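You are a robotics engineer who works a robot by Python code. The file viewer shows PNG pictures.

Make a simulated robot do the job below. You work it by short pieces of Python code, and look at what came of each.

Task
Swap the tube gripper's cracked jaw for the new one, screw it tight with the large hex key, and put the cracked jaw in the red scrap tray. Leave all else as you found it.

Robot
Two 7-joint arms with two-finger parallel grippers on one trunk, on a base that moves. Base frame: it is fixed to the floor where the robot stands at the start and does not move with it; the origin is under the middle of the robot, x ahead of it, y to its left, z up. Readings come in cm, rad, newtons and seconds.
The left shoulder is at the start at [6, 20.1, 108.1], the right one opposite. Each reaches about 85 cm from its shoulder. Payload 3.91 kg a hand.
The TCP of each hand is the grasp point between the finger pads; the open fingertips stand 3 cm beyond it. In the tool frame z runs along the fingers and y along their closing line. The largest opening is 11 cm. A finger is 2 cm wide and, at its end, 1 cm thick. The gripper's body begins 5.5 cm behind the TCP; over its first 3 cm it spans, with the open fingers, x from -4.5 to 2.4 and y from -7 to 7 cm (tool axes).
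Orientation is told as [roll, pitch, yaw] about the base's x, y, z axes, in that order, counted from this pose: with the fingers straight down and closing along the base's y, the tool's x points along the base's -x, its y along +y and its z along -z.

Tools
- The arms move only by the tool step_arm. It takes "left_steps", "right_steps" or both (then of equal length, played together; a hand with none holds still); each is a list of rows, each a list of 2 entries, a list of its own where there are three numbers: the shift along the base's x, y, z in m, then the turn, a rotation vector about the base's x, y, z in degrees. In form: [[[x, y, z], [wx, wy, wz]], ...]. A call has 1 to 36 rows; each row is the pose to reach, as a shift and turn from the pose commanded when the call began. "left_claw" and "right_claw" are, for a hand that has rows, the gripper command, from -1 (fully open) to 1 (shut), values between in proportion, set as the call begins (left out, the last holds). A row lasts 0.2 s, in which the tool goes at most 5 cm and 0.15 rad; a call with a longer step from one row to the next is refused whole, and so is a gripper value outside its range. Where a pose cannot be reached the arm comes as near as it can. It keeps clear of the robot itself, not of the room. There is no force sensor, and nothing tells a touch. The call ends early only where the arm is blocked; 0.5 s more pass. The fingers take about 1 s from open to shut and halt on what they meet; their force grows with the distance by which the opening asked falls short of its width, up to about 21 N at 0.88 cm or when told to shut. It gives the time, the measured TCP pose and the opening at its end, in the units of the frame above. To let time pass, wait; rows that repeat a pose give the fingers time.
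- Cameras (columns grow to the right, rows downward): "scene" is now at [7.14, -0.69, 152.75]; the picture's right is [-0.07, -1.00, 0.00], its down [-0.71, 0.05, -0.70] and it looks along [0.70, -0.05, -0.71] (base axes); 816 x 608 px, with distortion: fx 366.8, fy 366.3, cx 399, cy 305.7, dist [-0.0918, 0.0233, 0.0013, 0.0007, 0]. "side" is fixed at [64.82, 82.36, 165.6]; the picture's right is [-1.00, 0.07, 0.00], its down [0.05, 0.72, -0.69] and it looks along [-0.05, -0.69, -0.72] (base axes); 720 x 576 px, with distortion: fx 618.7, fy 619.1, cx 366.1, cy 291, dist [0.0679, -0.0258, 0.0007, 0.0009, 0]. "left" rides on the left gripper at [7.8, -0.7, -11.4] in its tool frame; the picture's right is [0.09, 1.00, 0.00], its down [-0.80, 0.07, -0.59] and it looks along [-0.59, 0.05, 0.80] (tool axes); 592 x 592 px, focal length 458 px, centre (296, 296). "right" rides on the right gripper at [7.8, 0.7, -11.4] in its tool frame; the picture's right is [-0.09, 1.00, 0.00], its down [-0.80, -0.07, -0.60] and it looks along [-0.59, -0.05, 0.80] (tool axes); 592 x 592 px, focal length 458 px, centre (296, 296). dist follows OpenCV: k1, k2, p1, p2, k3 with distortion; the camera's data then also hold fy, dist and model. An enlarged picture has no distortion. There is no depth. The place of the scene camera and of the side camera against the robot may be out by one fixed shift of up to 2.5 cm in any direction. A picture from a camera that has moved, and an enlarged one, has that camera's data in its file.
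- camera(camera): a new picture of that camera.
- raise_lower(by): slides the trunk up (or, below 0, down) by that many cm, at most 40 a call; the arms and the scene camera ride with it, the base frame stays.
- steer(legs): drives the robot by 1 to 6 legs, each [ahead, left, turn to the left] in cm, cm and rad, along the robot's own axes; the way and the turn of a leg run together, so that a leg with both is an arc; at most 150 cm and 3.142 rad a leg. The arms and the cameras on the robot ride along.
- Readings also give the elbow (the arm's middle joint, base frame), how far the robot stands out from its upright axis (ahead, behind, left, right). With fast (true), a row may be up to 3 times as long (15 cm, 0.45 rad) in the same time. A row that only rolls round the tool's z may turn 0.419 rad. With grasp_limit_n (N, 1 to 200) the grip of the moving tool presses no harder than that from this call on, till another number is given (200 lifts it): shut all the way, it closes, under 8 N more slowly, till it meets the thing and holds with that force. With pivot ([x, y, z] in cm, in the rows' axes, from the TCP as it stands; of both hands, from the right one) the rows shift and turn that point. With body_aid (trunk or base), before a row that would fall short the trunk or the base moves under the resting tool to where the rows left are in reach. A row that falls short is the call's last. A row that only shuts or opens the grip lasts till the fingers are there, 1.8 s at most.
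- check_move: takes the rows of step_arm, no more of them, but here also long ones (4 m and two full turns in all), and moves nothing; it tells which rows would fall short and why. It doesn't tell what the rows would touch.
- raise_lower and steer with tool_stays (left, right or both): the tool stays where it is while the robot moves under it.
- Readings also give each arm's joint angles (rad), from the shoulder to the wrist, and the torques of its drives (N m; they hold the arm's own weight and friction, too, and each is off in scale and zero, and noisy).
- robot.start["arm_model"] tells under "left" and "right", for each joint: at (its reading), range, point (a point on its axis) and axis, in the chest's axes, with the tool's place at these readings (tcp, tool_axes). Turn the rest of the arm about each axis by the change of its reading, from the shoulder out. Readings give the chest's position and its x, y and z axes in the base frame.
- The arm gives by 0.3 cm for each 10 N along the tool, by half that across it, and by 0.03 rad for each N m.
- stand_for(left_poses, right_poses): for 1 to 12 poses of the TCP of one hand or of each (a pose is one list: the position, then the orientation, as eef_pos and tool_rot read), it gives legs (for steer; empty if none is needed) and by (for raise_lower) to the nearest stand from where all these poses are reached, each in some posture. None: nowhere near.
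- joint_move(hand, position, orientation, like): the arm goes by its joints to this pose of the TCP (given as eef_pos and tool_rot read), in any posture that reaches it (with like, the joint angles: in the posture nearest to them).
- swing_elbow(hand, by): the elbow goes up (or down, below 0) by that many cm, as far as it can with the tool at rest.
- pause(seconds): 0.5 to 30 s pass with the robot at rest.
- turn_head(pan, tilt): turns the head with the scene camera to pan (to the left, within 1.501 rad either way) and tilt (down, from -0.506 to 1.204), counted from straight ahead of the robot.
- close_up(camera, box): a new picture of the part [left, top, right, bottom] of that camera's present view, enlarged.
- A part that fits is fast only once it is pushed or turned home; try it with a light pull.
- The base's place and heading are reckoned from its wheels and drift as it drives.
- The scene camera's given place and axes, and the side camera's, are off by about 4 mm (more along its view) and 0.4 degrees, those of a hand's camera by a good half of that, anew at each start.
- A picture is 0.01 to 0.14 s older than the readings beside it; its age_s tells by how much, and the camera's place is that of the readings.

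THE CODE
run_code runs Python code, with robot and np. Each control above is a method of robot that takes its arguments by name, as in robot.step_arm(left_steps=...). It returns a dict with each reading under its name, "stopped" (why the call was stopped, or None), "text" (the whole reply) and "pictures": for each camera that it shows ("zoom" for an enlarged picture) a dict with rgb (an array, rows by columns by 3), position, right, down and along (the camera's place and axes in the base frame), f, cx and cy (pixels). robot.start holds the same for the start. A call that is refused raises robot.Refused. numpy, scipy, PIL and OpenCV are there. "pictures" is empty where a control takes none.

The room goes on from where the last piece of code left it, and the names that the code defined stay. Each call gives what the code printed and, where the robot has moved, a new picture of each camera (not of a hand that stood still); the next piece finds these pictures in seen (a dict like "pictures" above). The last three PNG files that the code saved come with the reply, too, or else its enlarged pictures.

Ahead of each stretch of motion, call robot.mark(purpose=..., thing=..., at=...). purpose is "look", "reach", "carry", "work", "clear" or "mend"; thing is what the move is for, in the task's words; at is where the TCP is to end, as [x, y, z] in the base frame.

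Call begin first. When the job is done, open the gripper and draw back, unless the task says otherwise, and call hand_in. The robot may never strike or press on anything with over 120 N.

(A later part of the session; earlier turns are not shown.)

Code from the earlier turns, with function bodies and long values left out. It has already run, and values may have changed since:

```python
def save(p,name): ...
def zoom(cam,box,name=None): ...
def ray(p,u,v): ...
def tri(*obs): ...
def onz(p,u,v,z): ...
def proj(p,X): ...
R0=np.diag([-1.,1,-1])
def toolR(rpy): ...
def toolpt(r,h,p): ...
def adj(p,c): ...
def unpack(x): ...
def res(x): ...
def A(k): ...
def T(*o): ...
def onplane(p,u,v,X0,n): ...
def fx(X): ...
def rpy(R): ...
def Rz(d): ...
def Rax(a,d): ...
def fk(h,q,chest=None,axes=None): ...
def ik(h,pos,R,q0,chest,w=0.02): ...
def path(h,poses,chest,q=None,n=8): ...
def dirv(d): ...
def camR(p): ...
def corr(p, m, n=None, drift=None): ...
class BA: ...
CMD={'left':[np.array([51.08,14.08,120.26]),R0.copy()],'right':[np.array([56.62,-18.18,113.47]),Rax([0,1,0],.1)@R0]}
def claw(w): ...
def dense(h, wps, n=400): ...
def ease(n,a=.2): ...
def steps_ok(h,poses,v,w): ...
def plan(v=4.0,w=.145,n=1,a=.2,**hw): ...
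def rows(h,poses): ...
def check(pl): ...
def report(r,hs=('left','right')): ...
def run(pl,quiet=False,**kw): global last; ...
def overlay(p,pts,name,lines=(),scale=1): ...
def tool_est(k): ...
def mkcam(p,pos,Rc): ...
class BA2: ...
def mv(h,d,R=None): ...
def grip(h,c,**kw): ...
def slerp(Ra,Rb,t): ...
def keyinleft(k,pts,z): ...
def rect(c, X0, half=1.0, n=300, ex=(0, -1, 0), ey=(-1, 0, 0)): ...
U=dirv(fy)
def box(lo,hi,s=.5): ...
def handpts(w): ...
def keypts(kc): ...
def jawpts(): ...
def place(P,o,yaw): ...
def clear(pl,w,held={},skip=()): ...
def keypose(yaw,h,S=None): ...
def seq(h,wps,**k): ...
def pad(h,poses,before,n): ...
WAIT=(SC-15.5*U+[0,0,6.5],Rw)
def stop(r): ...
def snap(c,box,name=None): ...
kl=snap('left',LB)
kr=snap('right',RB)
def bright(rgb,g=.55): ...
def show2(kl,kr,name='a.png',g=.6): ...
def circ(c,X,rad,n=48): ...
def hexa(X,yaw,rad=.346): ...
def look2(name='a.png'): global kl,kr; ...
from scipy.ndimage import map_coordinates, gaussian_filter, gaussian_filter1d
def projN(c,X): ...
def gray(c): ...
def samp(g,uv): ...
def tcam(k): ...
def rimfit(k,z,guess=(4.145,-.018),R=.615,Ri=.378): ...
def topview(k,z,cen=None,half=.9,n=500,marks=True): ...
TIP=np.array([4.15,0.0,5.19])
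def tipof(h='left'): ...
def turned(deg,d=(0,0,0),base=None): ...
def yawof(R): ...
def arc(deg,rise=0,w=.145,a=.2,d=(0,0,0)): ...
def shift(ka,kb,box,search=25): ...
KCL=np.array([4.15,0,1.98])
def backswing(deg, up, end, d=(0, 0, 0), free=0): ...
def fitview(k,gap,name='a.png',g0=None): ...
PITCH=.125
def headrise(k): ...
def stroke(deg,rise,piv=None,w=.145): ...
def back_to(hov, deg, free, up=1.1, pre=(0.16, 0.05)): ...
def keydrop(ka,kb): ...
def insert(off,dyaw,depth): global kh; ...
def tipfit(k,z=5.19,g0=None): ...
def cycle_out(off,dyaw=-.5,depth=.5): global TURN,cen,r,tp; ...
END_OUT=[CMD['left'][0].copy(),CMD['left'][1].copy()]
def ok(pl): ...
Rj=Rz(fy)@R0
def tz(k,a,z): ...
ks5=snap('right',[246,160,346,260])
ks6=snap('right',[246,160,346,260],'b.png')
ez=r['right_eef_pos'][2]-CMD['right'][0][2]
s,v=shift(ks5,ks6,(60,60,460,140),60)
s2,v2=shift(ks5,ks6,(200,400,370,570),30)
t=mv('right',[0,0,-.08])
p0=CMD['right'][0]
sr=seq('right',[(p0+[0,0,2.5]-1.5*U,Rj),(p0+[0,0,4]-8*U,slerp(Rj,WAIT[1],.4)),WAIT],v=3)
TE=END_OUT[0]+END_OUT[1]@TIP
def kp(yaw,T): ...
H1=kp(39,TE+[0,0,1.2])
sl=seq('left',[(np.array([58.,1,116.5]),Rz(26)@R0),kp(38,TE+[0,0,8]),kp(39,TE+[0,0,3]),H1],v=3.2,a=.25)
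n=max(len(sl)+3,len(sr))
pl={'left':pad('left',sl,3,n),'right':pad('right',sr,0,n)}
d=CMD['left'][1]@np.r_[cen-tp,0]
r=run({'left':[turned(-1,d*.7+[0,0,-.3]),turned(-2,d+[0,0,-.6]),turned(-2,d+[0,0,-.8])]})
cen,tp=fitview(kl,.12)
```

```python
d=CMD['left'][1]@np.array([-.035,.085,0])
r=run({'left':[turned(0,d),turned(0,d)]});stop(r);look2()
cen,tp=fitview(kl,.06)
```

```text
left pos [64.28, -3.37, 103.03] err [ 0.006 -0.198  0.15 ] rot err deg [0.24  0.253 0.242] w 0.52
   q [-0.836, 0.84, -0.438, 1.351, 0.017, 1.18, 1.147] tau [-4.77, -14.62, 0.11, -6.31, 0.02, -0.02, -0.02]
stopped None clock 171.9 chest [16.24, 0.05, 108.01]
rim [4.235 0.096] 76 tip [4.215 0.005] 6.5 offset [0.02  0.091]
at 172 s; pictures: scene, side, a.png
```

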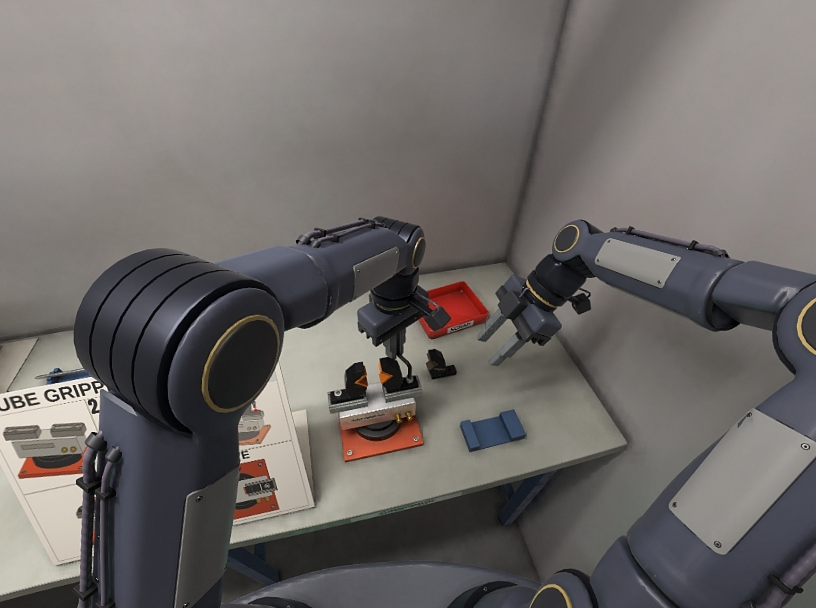

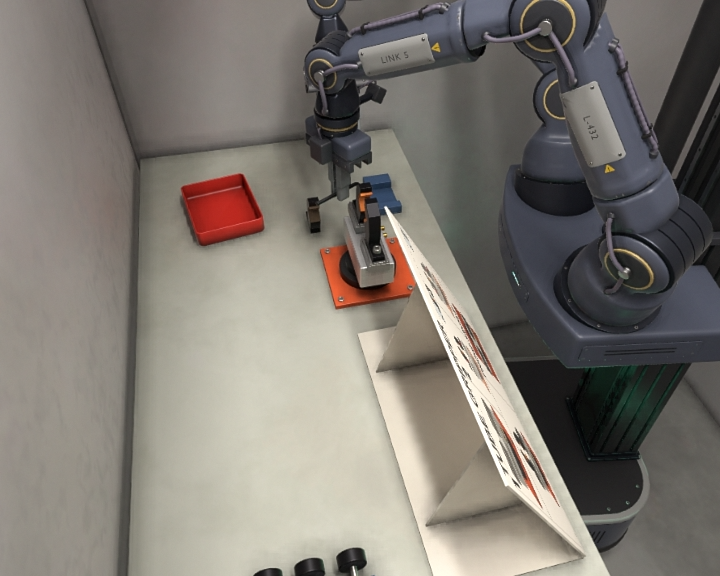

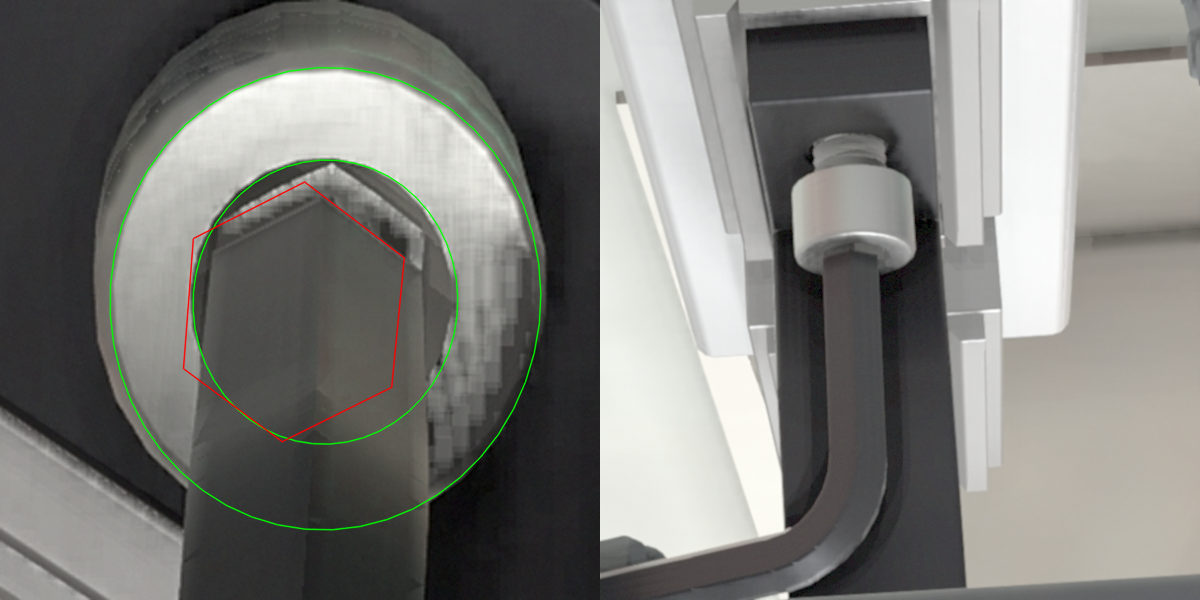

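```python
KEYBOX=(120,440,330,575)
dz=insert([.04,.025],1.0,.48);print(headrise(kr))
```

```text
left pos [64.21, -3.32, 102.59] err [ 0.027 -0.201  0.19 ] rot err deg [ 0.135  0.106 -0.013] w 0.52
   q [-0.84, 0.841, -0.442, 1.367, 0.019, 1.161, 1.161] tau [-4.41, -14.22, 0.0, -6.17, -0.02, -0.1, -0.06]
stopped None clock 173.0 chest [16.24, 0.04, 108.01]
key went down (0.411, 0.98)
(0.48, array([ 5.6, 40. ], dtype=float32), 0.96, 0.88)
at 173 s; pictures: scene, left, side, a.png
```

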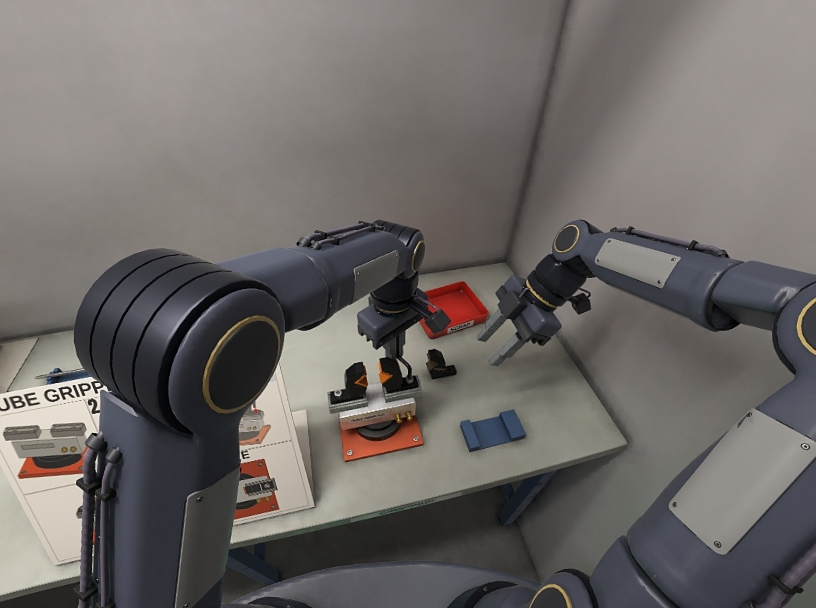

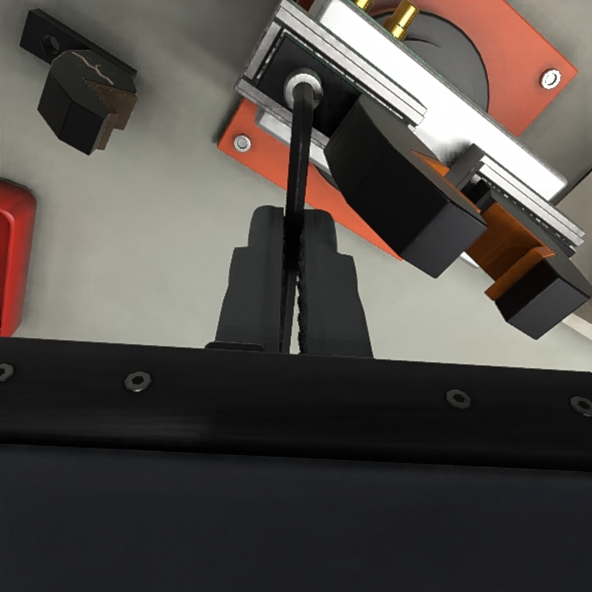

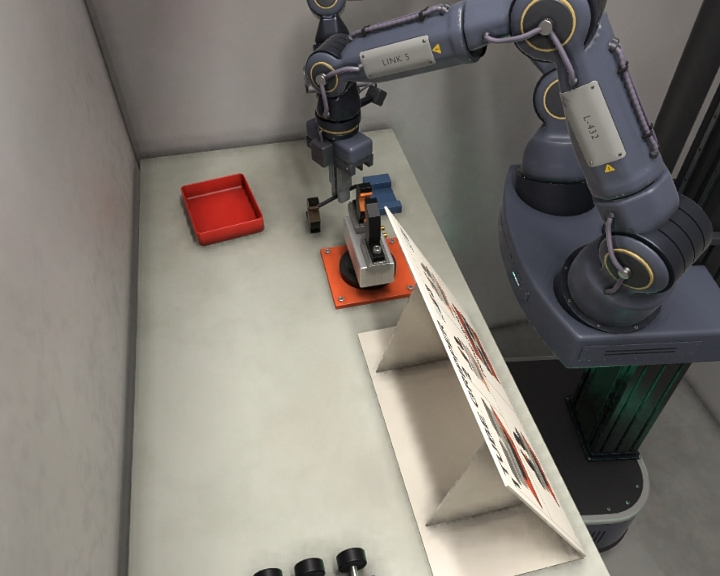

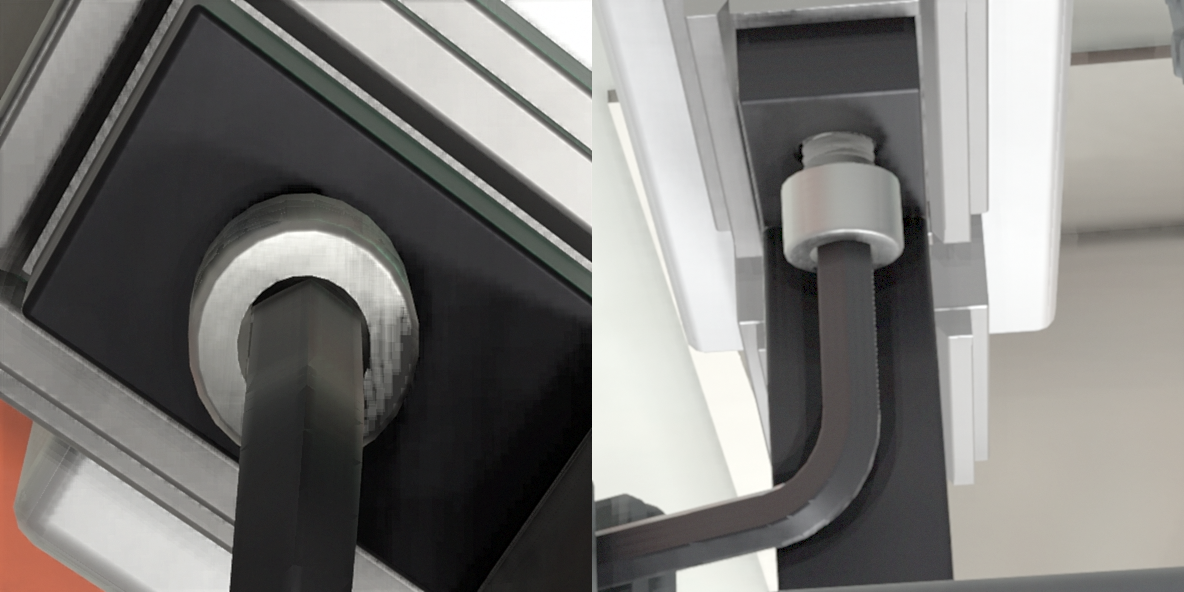

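```python
print(tipof(),yawof(CMD['left'][1]))
PIV=np.array([60.94,-5.69])
def stroke2(deg,press,piv=None,w=.145):
    base=[CMD['left'][0].copy(),CMD['left'][1].copy()];d=np.r_[(PIV if piv is None else piv)-tipof()[:2],0]
    return plan(w=w,a=.1,left=lambda t:turned(deg*t,d*min(1,abs(deg)*t/50)+[0,0,deg*t/360*PITCH-press*min(1,abs(deg)*t/15)],base))
t=stroke2(-78,.18,w=.11)
robot.mark(purpose='work',thing='screw of the new jaw',at=list(t['left'][-1][0]))
r=run(t);stop(r);look2();print(headrise(kr))
```

```text
[60.913 -5.674 97.21 ] 37.99999999999999
left pos [64.12, -8.41, 102.48] err [ 0.001 -0.052  0.287] rot err deg [0.375 0.359 0.122] w 0.52
   q [-0.717, 0.906, -0.117, 1.232, -0.199, 1.23, 0.026] tau [-4.28, -13.89, 0.64, -5.07, -0.33, 0.24, -0.13]
stopped None clock 176.2 chest [16.23, 0.03, 107.96]
(0.448, array([ 4.9, 37.3], dtype=float32), 0.97, 0.77)
at 176 s; pictures: scene, left, side, a.png
```

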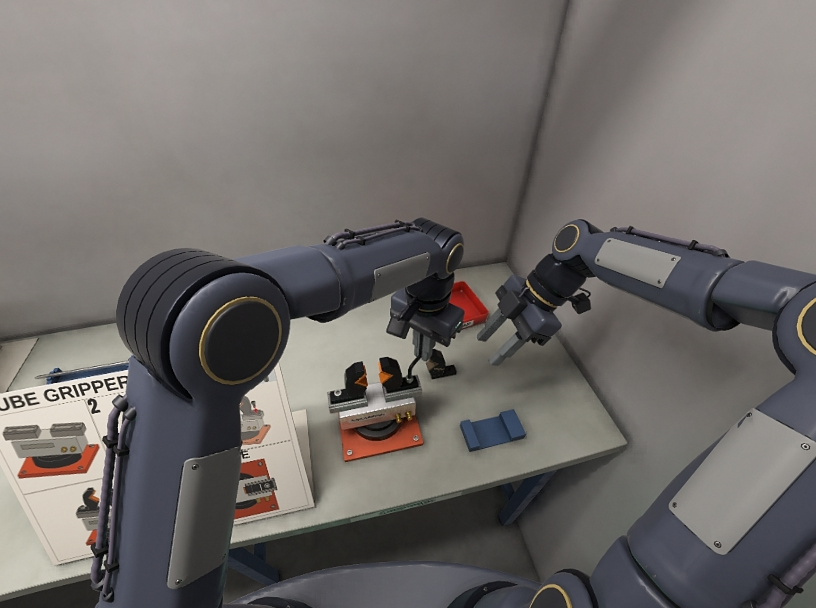

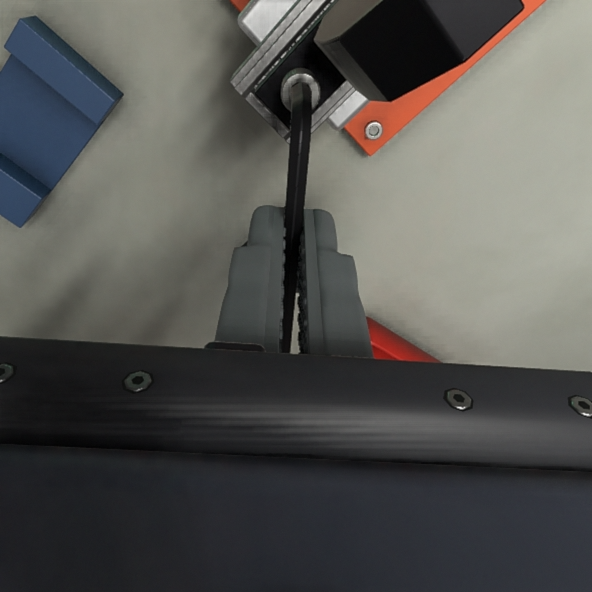

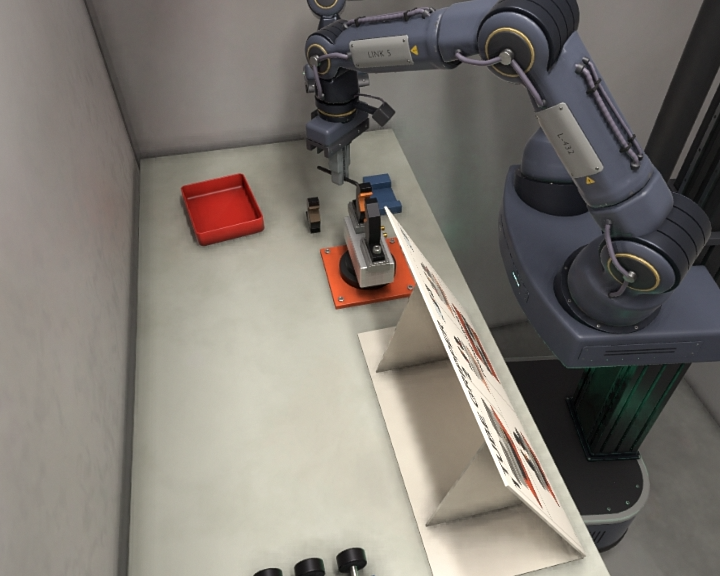

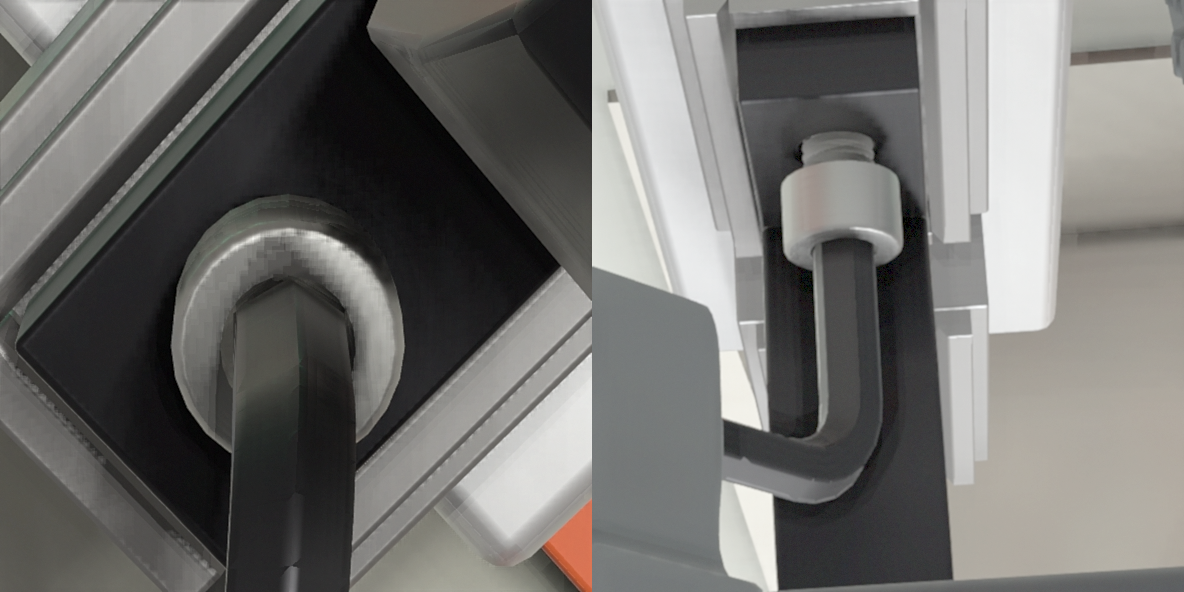

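```python
t=stroke2(-162,-.1)
robot.mark(purpose='work',thing='screw of the new jaw',at=list(t['left'][-1][0]))
r=run(t);stop(r);look2('b.png');h=headrise(kr);print(h);RISE=[h[0]];TIN=240
HOV=list(kp(40,[60.92,-5.68,97.72-(.48-h[0])]))
if not r['stopped']:
    t=back_to(HOV,242,1,pre=(0,0))
    robot.mark(purpose='work',thing='large hex key, set anew in the screw',at=list(t['left'][-1][0]))
    r=run(t);stop(r);look2();cen,tp=fitview(kl,.1);print(headrise(kr))
```

```text
left pos [57.11, -4.14, 102.51] err [ 0.018 -0.005  0.274] rot err deg [ 0.054  0.287 -0.035] w 0.52
   q [-0.314, 0.747, 0.536, 1.607, -0.644, 1.222, -2.423] tau [-3.39, -13.52, 2.94, -5.48, -0.56, -0.5, -0.03]
stopped None clock 180.9 chest [16.2, 0.08, 107.96]
(0.401, array([ 5.1, 33.5], dtype=float32), 0.96, 0.88)
left pos [64.14, -3.1, 102.92] err [ 0.041 -0.088  0.089] rot err deg [0.19  0.309 0.049] w 0.52
   q [-0.838, 0.833, -0.438, 1.368, 0.016, 1.169, 1.196] tau [-4.55, -13.87, 0.28, -6.22, 0.02, -0.05, -0.07]
stopped None clock 188.4 chest [16.22, 0.05, 108.17]
rim [ 4.193 -0.024] 76 tip [4.185 0.06 ] 6.6 offset [ 0.008 -0.084]
(0.399, array([ 4.9, 33.3], dtype=float32), 0.97, 0.89)
at 188 s; pictures: scene, left, side, b.png, a.png
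```

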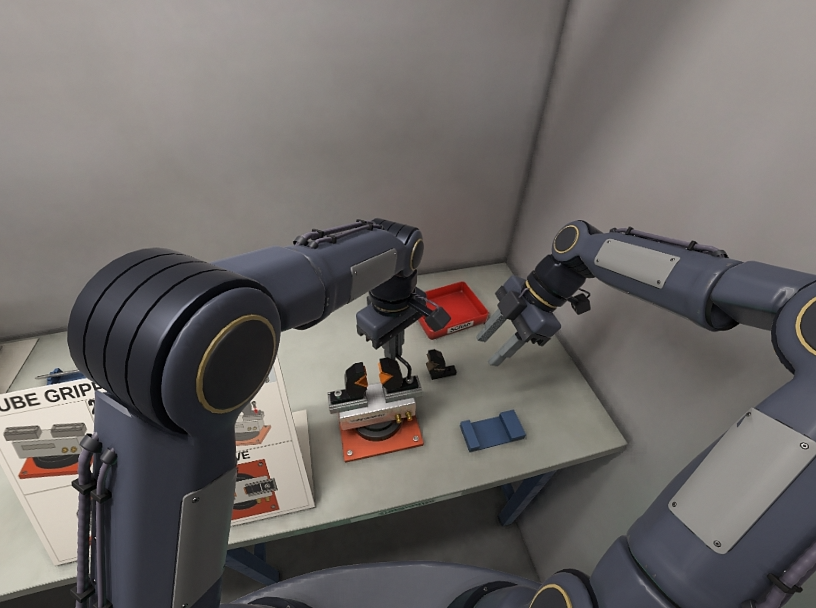

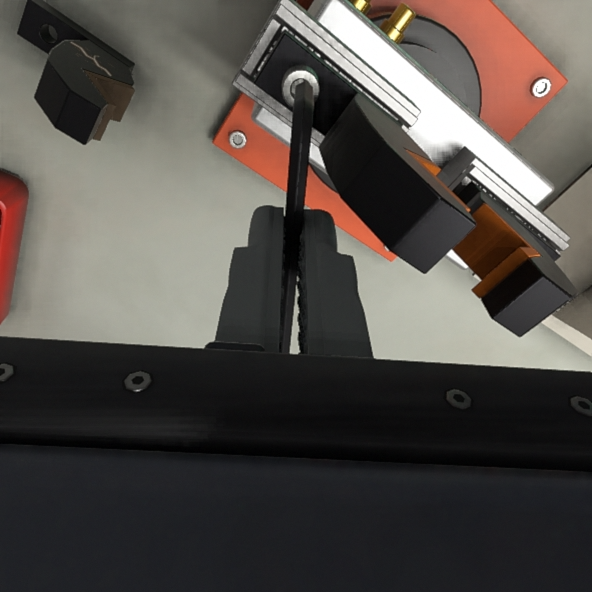

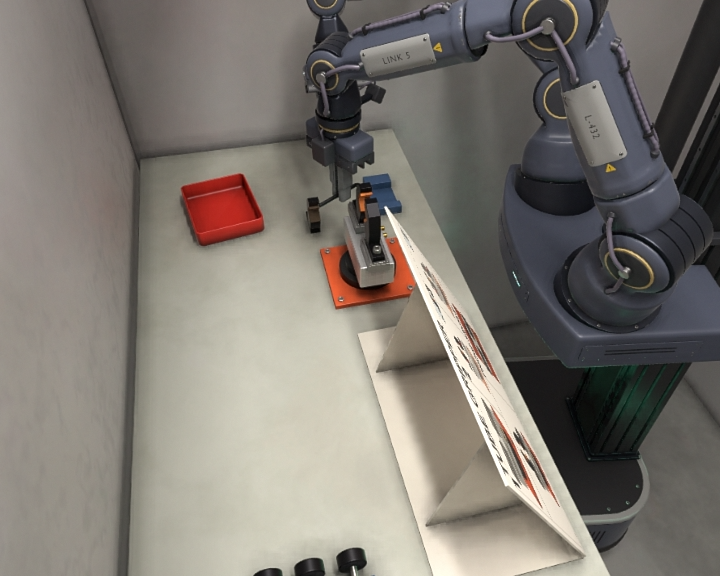

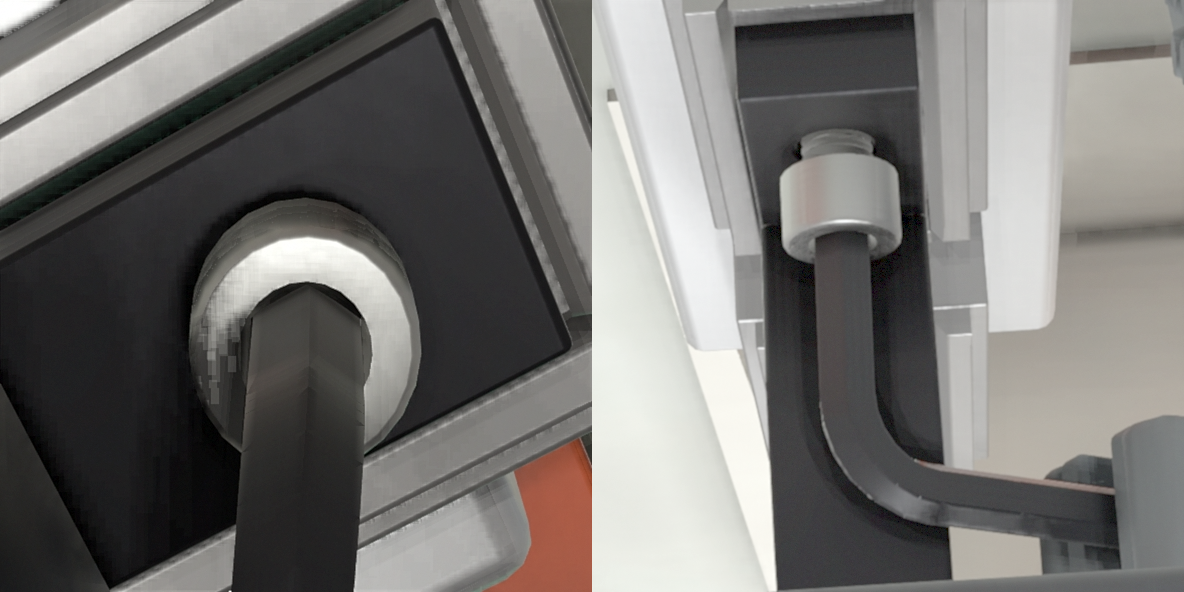

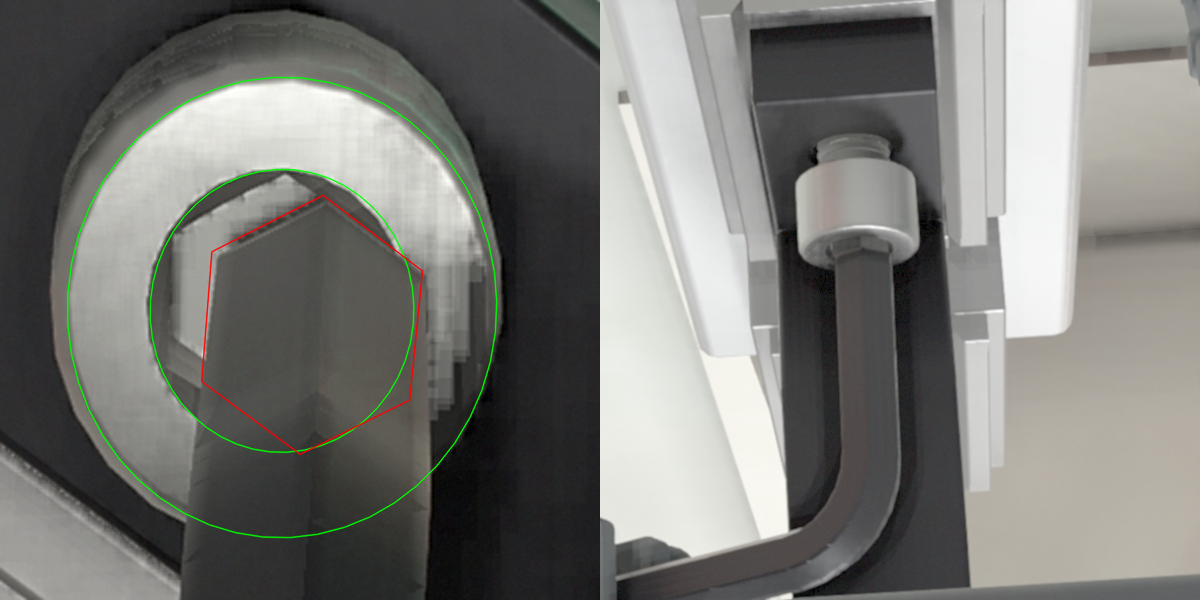

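```python
d=CMD['left'][1]@np.array([.012,-.09,0])
r=run({'left':[turned(.8,d*.7+[0,0,-.06]),turned(1.5,d+[0,0,-.12])]});stop(r);look2()
cen,tp=fitview(kl,.08)
```

```text
left pos [63.98, -3.0, 102.83] err [-0.097  0.007  0.119] rot err deg [ 0.139  0.276 -0.075] w 0.52
   q [-0.841, 0.834, -0.443, 1.372, 0.019, 1.162, 1.216] tau [-4.14, -13.8, 0.06, -6.66, -0.05, -0.09, -0.02]
stopped None clock 189.1 chest [16.21, 0.04, 108.17]
rim [4.169 0.084] 79 tip [4.21  0.055] 6.8 offset [-0.041  0.029]
at 189 s; pictures: scene, side, a.png
```

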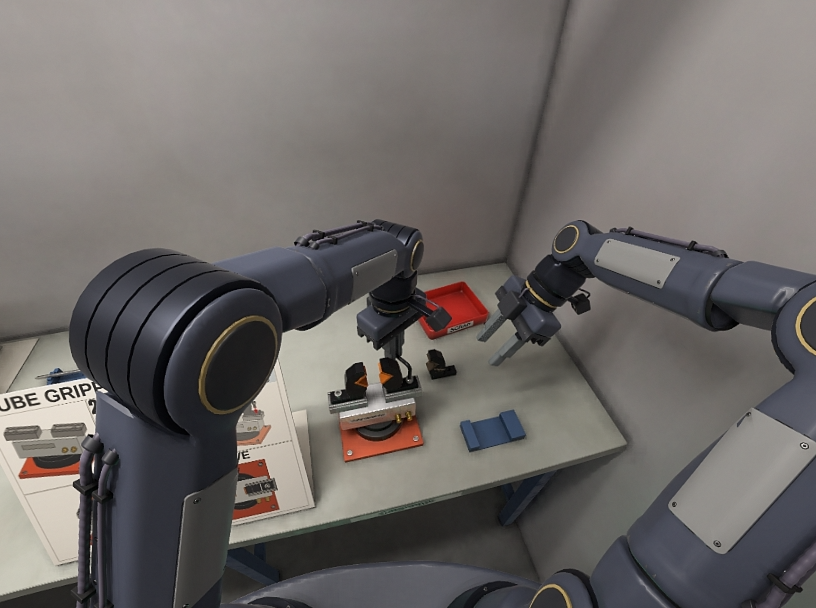

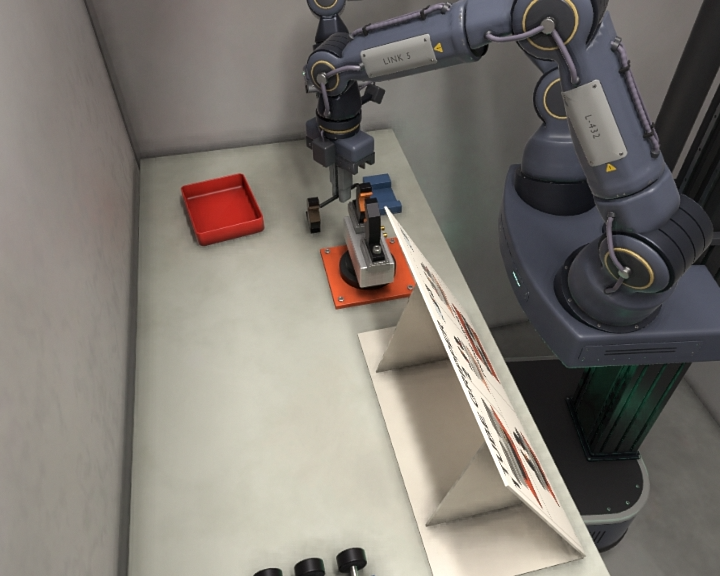

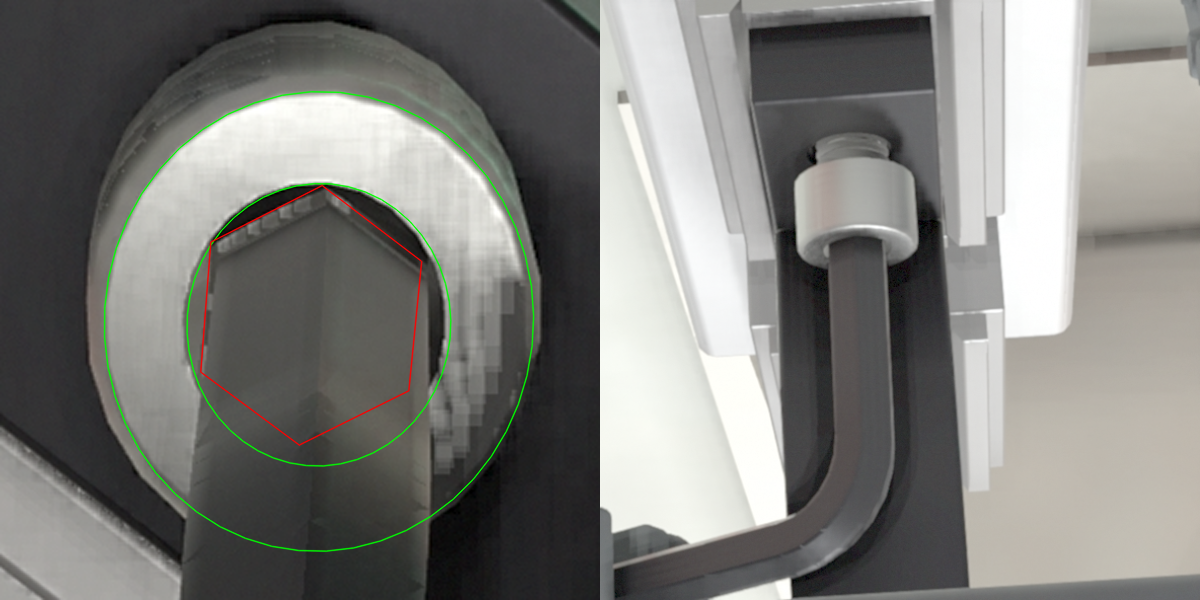

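```python
def tipfit(k,z=5.19,g0=None):
    c=tcam(k);g=gaussian_filter(bright(c['rgb'],.6).astype(float).mean(2),.8)
    P=[];N=[]
    for sg in(-1,1):
        a=np.array([.346,0,0]);b=np.array([.173,sg*.3,0]);P+=list(a+np.linspace(.1,.9,14)[:,None]*(b-a));N+=[[.866,sg*.5,0]]*14
    P+=list(np.array([.173,-.3,0])+np.linspace(0,.9,20)[:,None]*[0,0,-1]);N+=[[0,-1,0]]*20
    P=np.array(P);N=np.array(N)
    def score(x,y):
        Q=P+[x,y,z];e=np.minimum(np.abs(samp(g,projN(c,Q+.008*N))-samp(g,projN(c,Q-.008*N))),10).mean()
        a=samp(g,projN(c,Q-.012*N));b=samp(g,projN(c,Q-.03*N));c2=samp(g,projN(c,Q-.06*N))
        return e-.7*np.abs(a-c2).mean()-.7*np.abs(b-c2).mean()
    S=[(score(4.175+i*.005,.05+j*.005),4.175+i*.005,.05+j*.005) for i in range(-8,9) for j in range(-14,15)]
    s,x,y=max(S);return np.array([x,y]),round(s,1)
print(tipfit(kl))
HOV=[CMD['left'][0].copy()+[0,0,.03],CMD['left'][1].copy()]
def cycle_in(off,dyaw=0,depth=.48,back=True):
    global TIN,cen,tp,r
    dz=insert(off,dyaw,depth)
    if dz<.34: print('not seated');return
    t=stroke2(-202-yawof(CMD['left'][1]),0)
    robot.mark(purpose='work',thing='screw of the new jaw',at=list(t['left'][-1][0]))
    r=run(t);stop(r);look2('b.png');TIN+=240;h=headrise(kr);print('turned',TIN,h);RISE.append(h[0])
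    if r['stopped'] or not .07<RISE[-2]-RISE[-1]<.1: print('sink differs');return
    HOV[0]=HOV[0]-[0,0,.083]+HOV[1]@np.r_[np.array(off)*.6,0]
    t=back_to(HOV,yawof(HOV[1])+202,1,pre=(0,0))
    robot.mark(purpose='work',thing='large hex key, set anew in the screw',at=list(t['left'][-1][0]))
    r=run(t);stop(r);look2()
    cen,tp=fitview(kl,.1);print(headrise(kr))
cycle_in((0,0),0,.45)
```

```text
(array([4.14, 0.08]), np.float64(3.0))
left pos [63.99, -3.09, 102.4] err [-0.087 -0.083  0.139] rot err deg [-0.018  0.366 -0.076] w 0.52
   q [-0.836, 0.836, -0.442, 1.381, 0.023, 1.15, 1.215] tau [-3.31, -13.86, -0.93, -5.66, -0.46, -0.02, -0.06]
stopped None clock 190.1 chest [16.21, 0.02, 108.17]
key went down (0.404, 0.98)
left pos [56.98, -4.22, 102.43] err [-0.112 -0.085  0.254] rot err deg [ 0.011  0.181 -0.093] w 0.52
   q [-0.307, 0.752, 0.546, 1.609, -0.654, 1.222, -2.41] tau [-4.84, -13.4, 3.39, -6.05, -0.36, -0.14, 0.03]
stopped None clock 196.8 chest [16.2, 0.11, 108.18]
turned 480 (0.317, array([ 4.6, 26.4], dtype=float32), 0.97, 0.89)
left pos [63.85, -3.15, 102.75] err [-0.227 -0.143  0.092] rot err deg [ 0.076 -0.086 -0.362] w 0.52
   q [-0.841, 0.829, -0.438, 1.381, 0.012, 1.155, 1.218] tau [-4.22, -13.78, 0.18, -6.31, 0.09, -0.02, -0.04]
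stopped None clock 204.5 chest [16.21, 0.09, 108.19]
rim [4.145 0.048] 79 tip [ 4.135 -0.005] 2.3 offset [0.01  0.053]
(0.314, array([ 4.5, 26.2], dtype=float32), 0.97, 0.9)
at 204 s; pictures: scene, side, b.png, a.png
```

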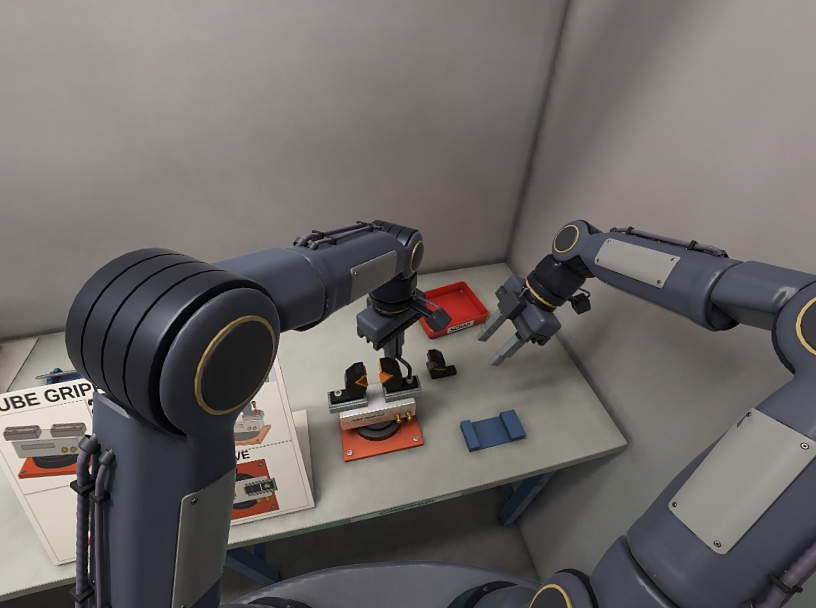

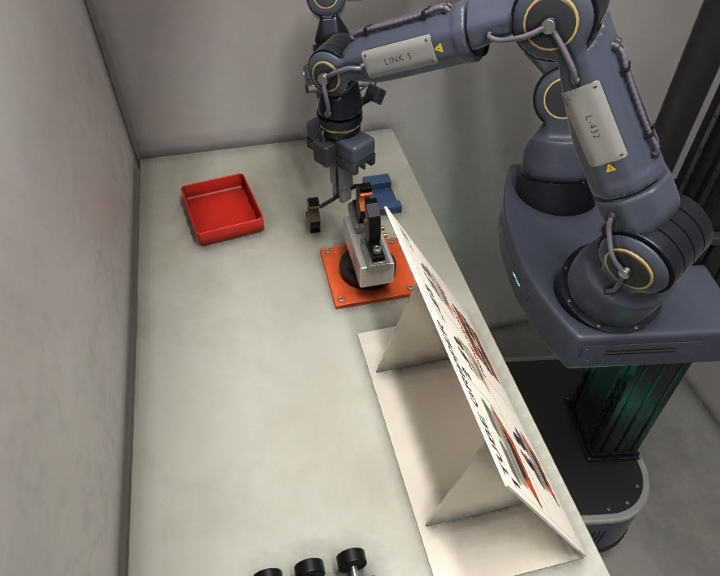

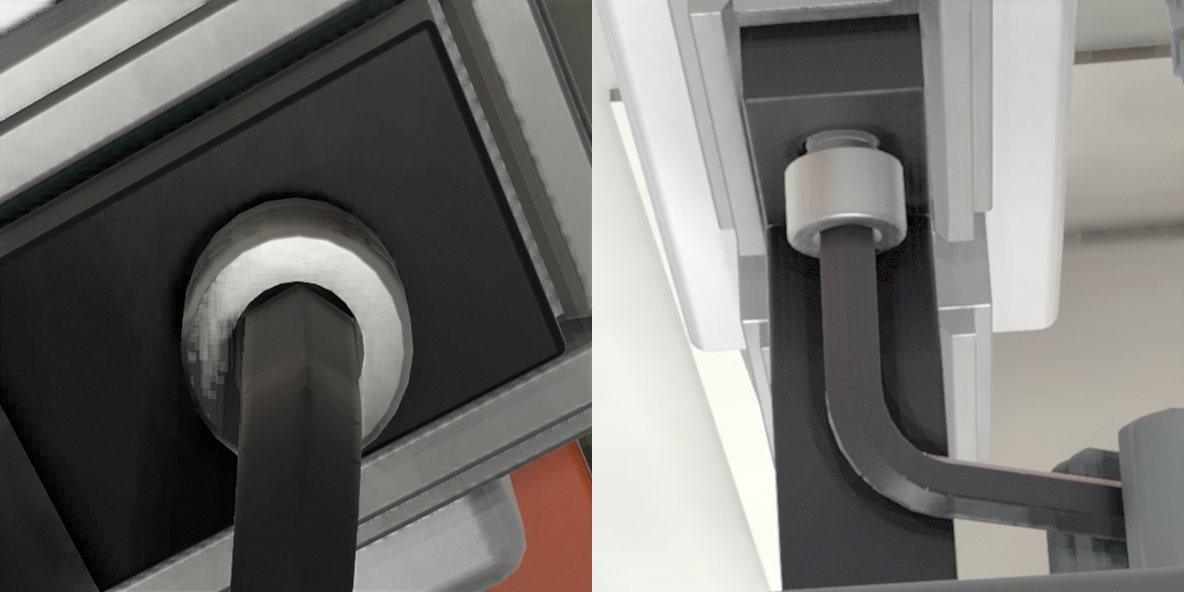

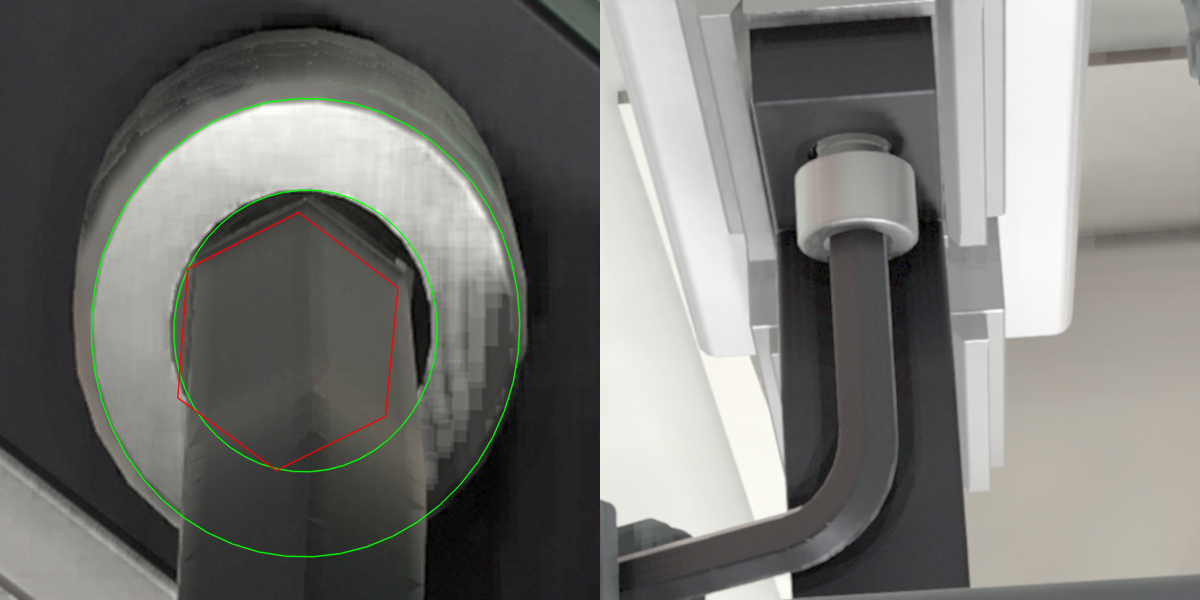

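```python
HOV[0]=HOV[0]+[0,0,.04]
cycle_in((0,.015),0,.43)
```

```text
left pos [64.03, -2.99, 102.36] err [-0.037  0.006  0.132] rot err deg [-0.134 -0.194 -0.247] w 0.52
   q [-0.838, 0.829, -0.438, 1.391, 0.014, 1.14, 1.218] tau [-4.59, -13.91, -0.39, -5.45, -0.09, 0.29, -0.06]
stopped None clock 205.5 chest [16.22, 0.07, 108.19]
key went down (0.359, 0.98)
left pos [57.02, -4.18, 102.39] err [-0.072 -0.045  0.247] rot err deg [-0.223  0.213  0.079] w 0.52
   q [-0.305, 0.75, 0.545, 1.614, -0.653, 1.213, -2.41] tau [-4.8, -14.7, 3.37, -6.11, -0.61, -0.46, -0.04]
stopped None clock 212.2 chest [16.19, 0.11, 108.2]
turned 720 (0.234, array([ 4.1, 19.5], dtype=float32), 0.97, 0.89)
left pos [64.14, -3.06, 102.73] err [ 0.069 -0.06   0.115] rot err deg [ 0.02   0.323 -0.076] w 0.52
   q [-0.82, 0.829, -0.412, 1.372, -0.002, 1.164, 1.23] tau [-4.33, -13.05, 0.54, -6.19, 0.1, 0.0, -0.04]
stopped None clock 219.7 chest [16.2, 0.09, 108.21]
rim [4.211 0.078] 76 tip [4.14 0.06] 3.5 offset [0.071 0.018]
(0.233, array([ 4.2, 19.4], dtype=float32), 0.96, 0.89)
at 220 s; pictures: scene, side, b.png, a.png
```

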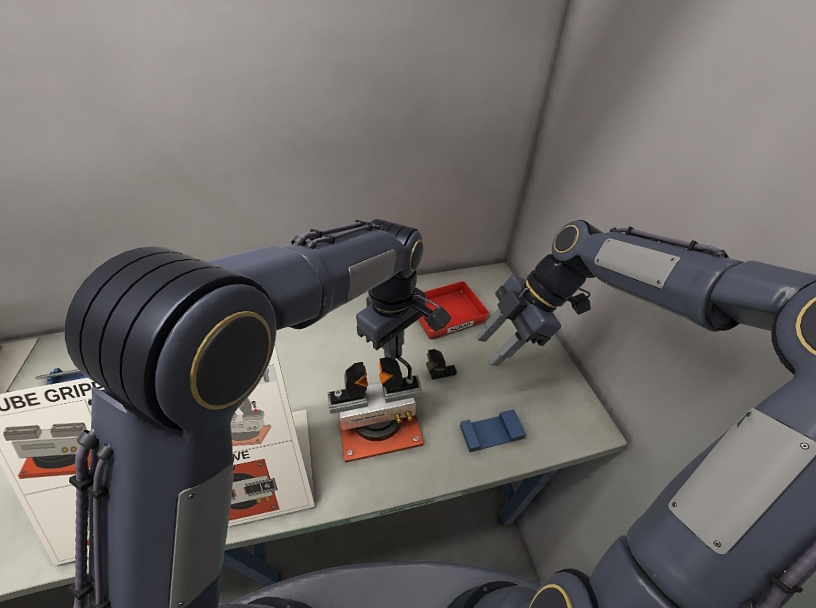

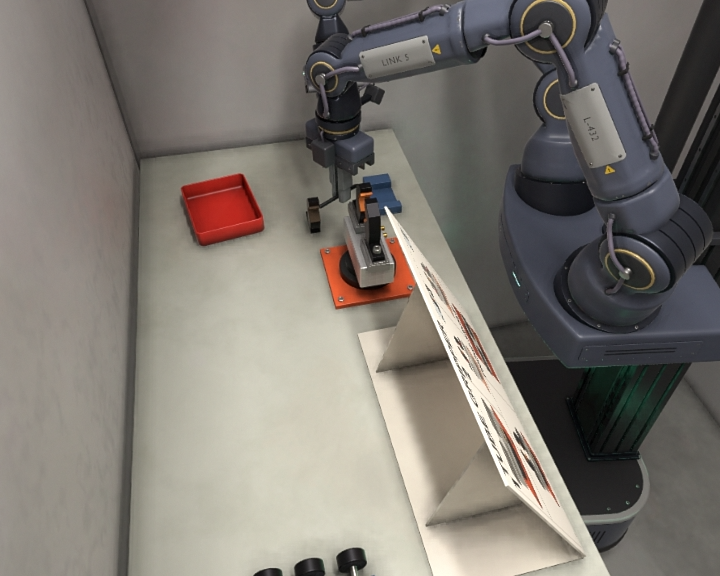

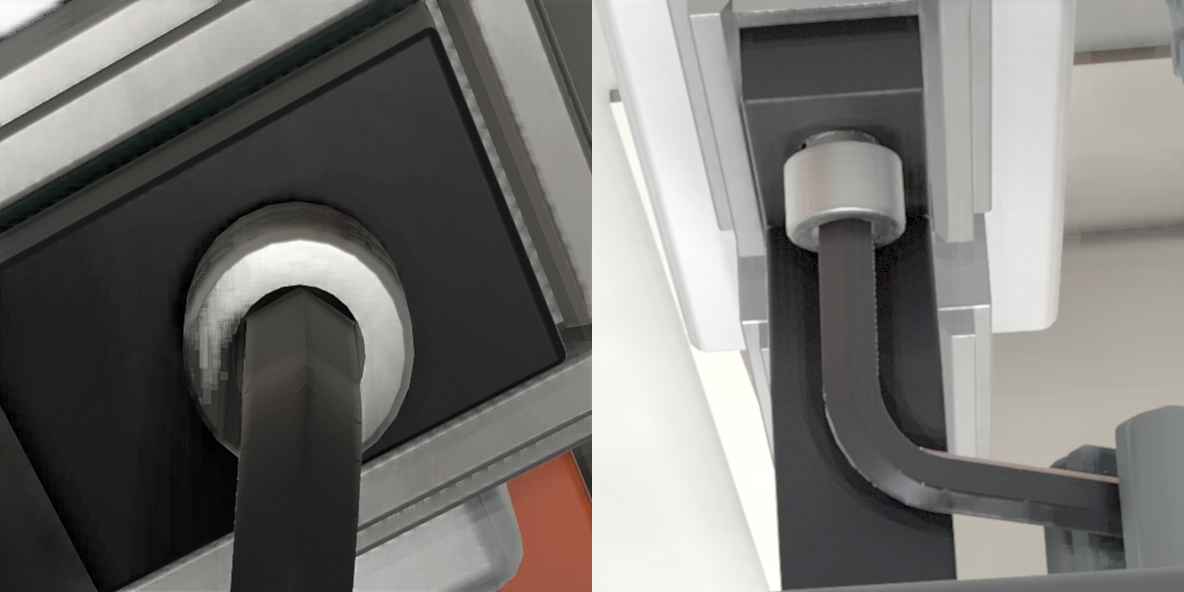

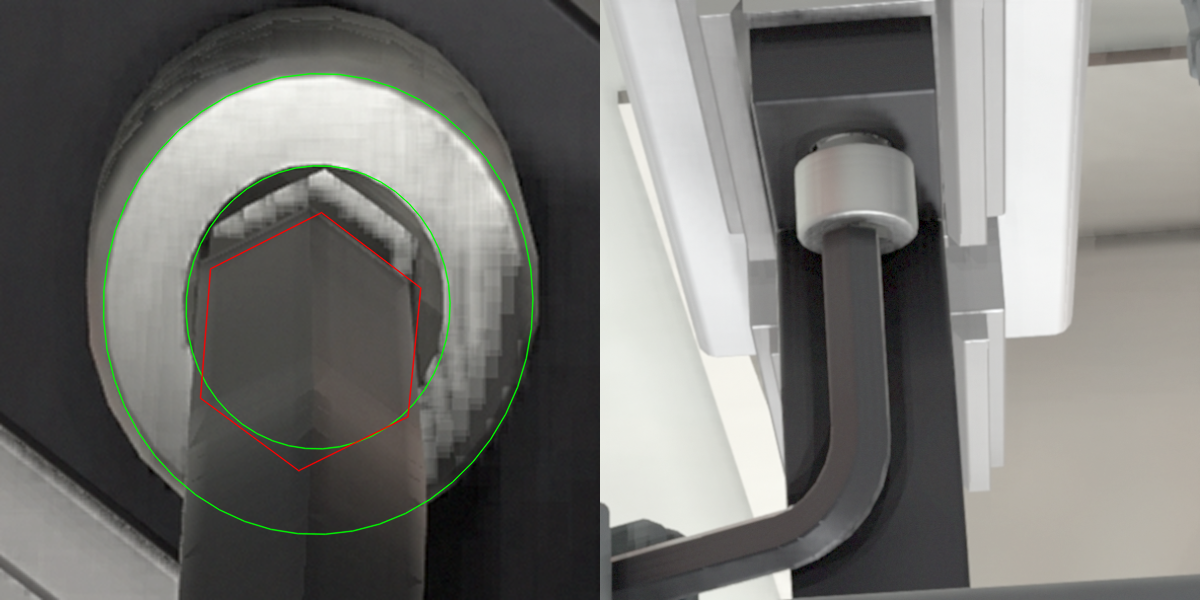

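```python
cycle_in((.055,.04),0,.46)
```

```text
left pos [63.96, -3.16, 102.34] err [-0.043 -0.153  0.185] rot err deg [ 0.182  0.313 -0.075] w 0.52
   q [-0.82, 0.833, -0.412, 1.382, -0.002, 1.15, 1.23] tau [-4.3, -13.96, 0.29, -6.07, 0.08, 0.06, -0.07]
stopped None clock 220.8 chest [16.21, 0.08, 108.2]
key went down (0.472, 0.98)
left pos [56.96, -4.19, 102.2] err [-0.132 -0.055  0.13 ] rot err deg [-0.161 -0.244 -0.036] w 0.52
   q [-0.297, 0.754, 0.562, 1.618, -0.67, 1.215, -2.398] tau [-3.75, -12.9, 3.43, -6.2, -0.42, -0.21, -0.03]
stopped None clock 227.5 chest [16.18, 0.12, 108.16]
turned 960 (0.152, array([ 3.7, 12.7], dtype=float32), 0.97, 0.88)
left pos [63.91, -3.06, 102.73] err [-0.12  -0.056  0.198] rot err deg [0.252 0.147 0.154] w 0.52
   q [-0.815, 0.826, -0.4, 1.374, -0.017, 1.162, 1.244] tau [-3.81, -12.37, 0.59, -5.59, 0.15, -0.06, -0.04]
stopped None clock 234.9 chest [16.21, 0.09, 108.17]
rim [4.235 0.072] 76 tip [4.135 0.08 ] 3.6 offset [ 0.1   -0.008]
(0.149, array([ 3.5, 12.4], dtype=float32), 0.97, 0.89)
at 235 s; pictures: scene, side, b.png, a.png
```

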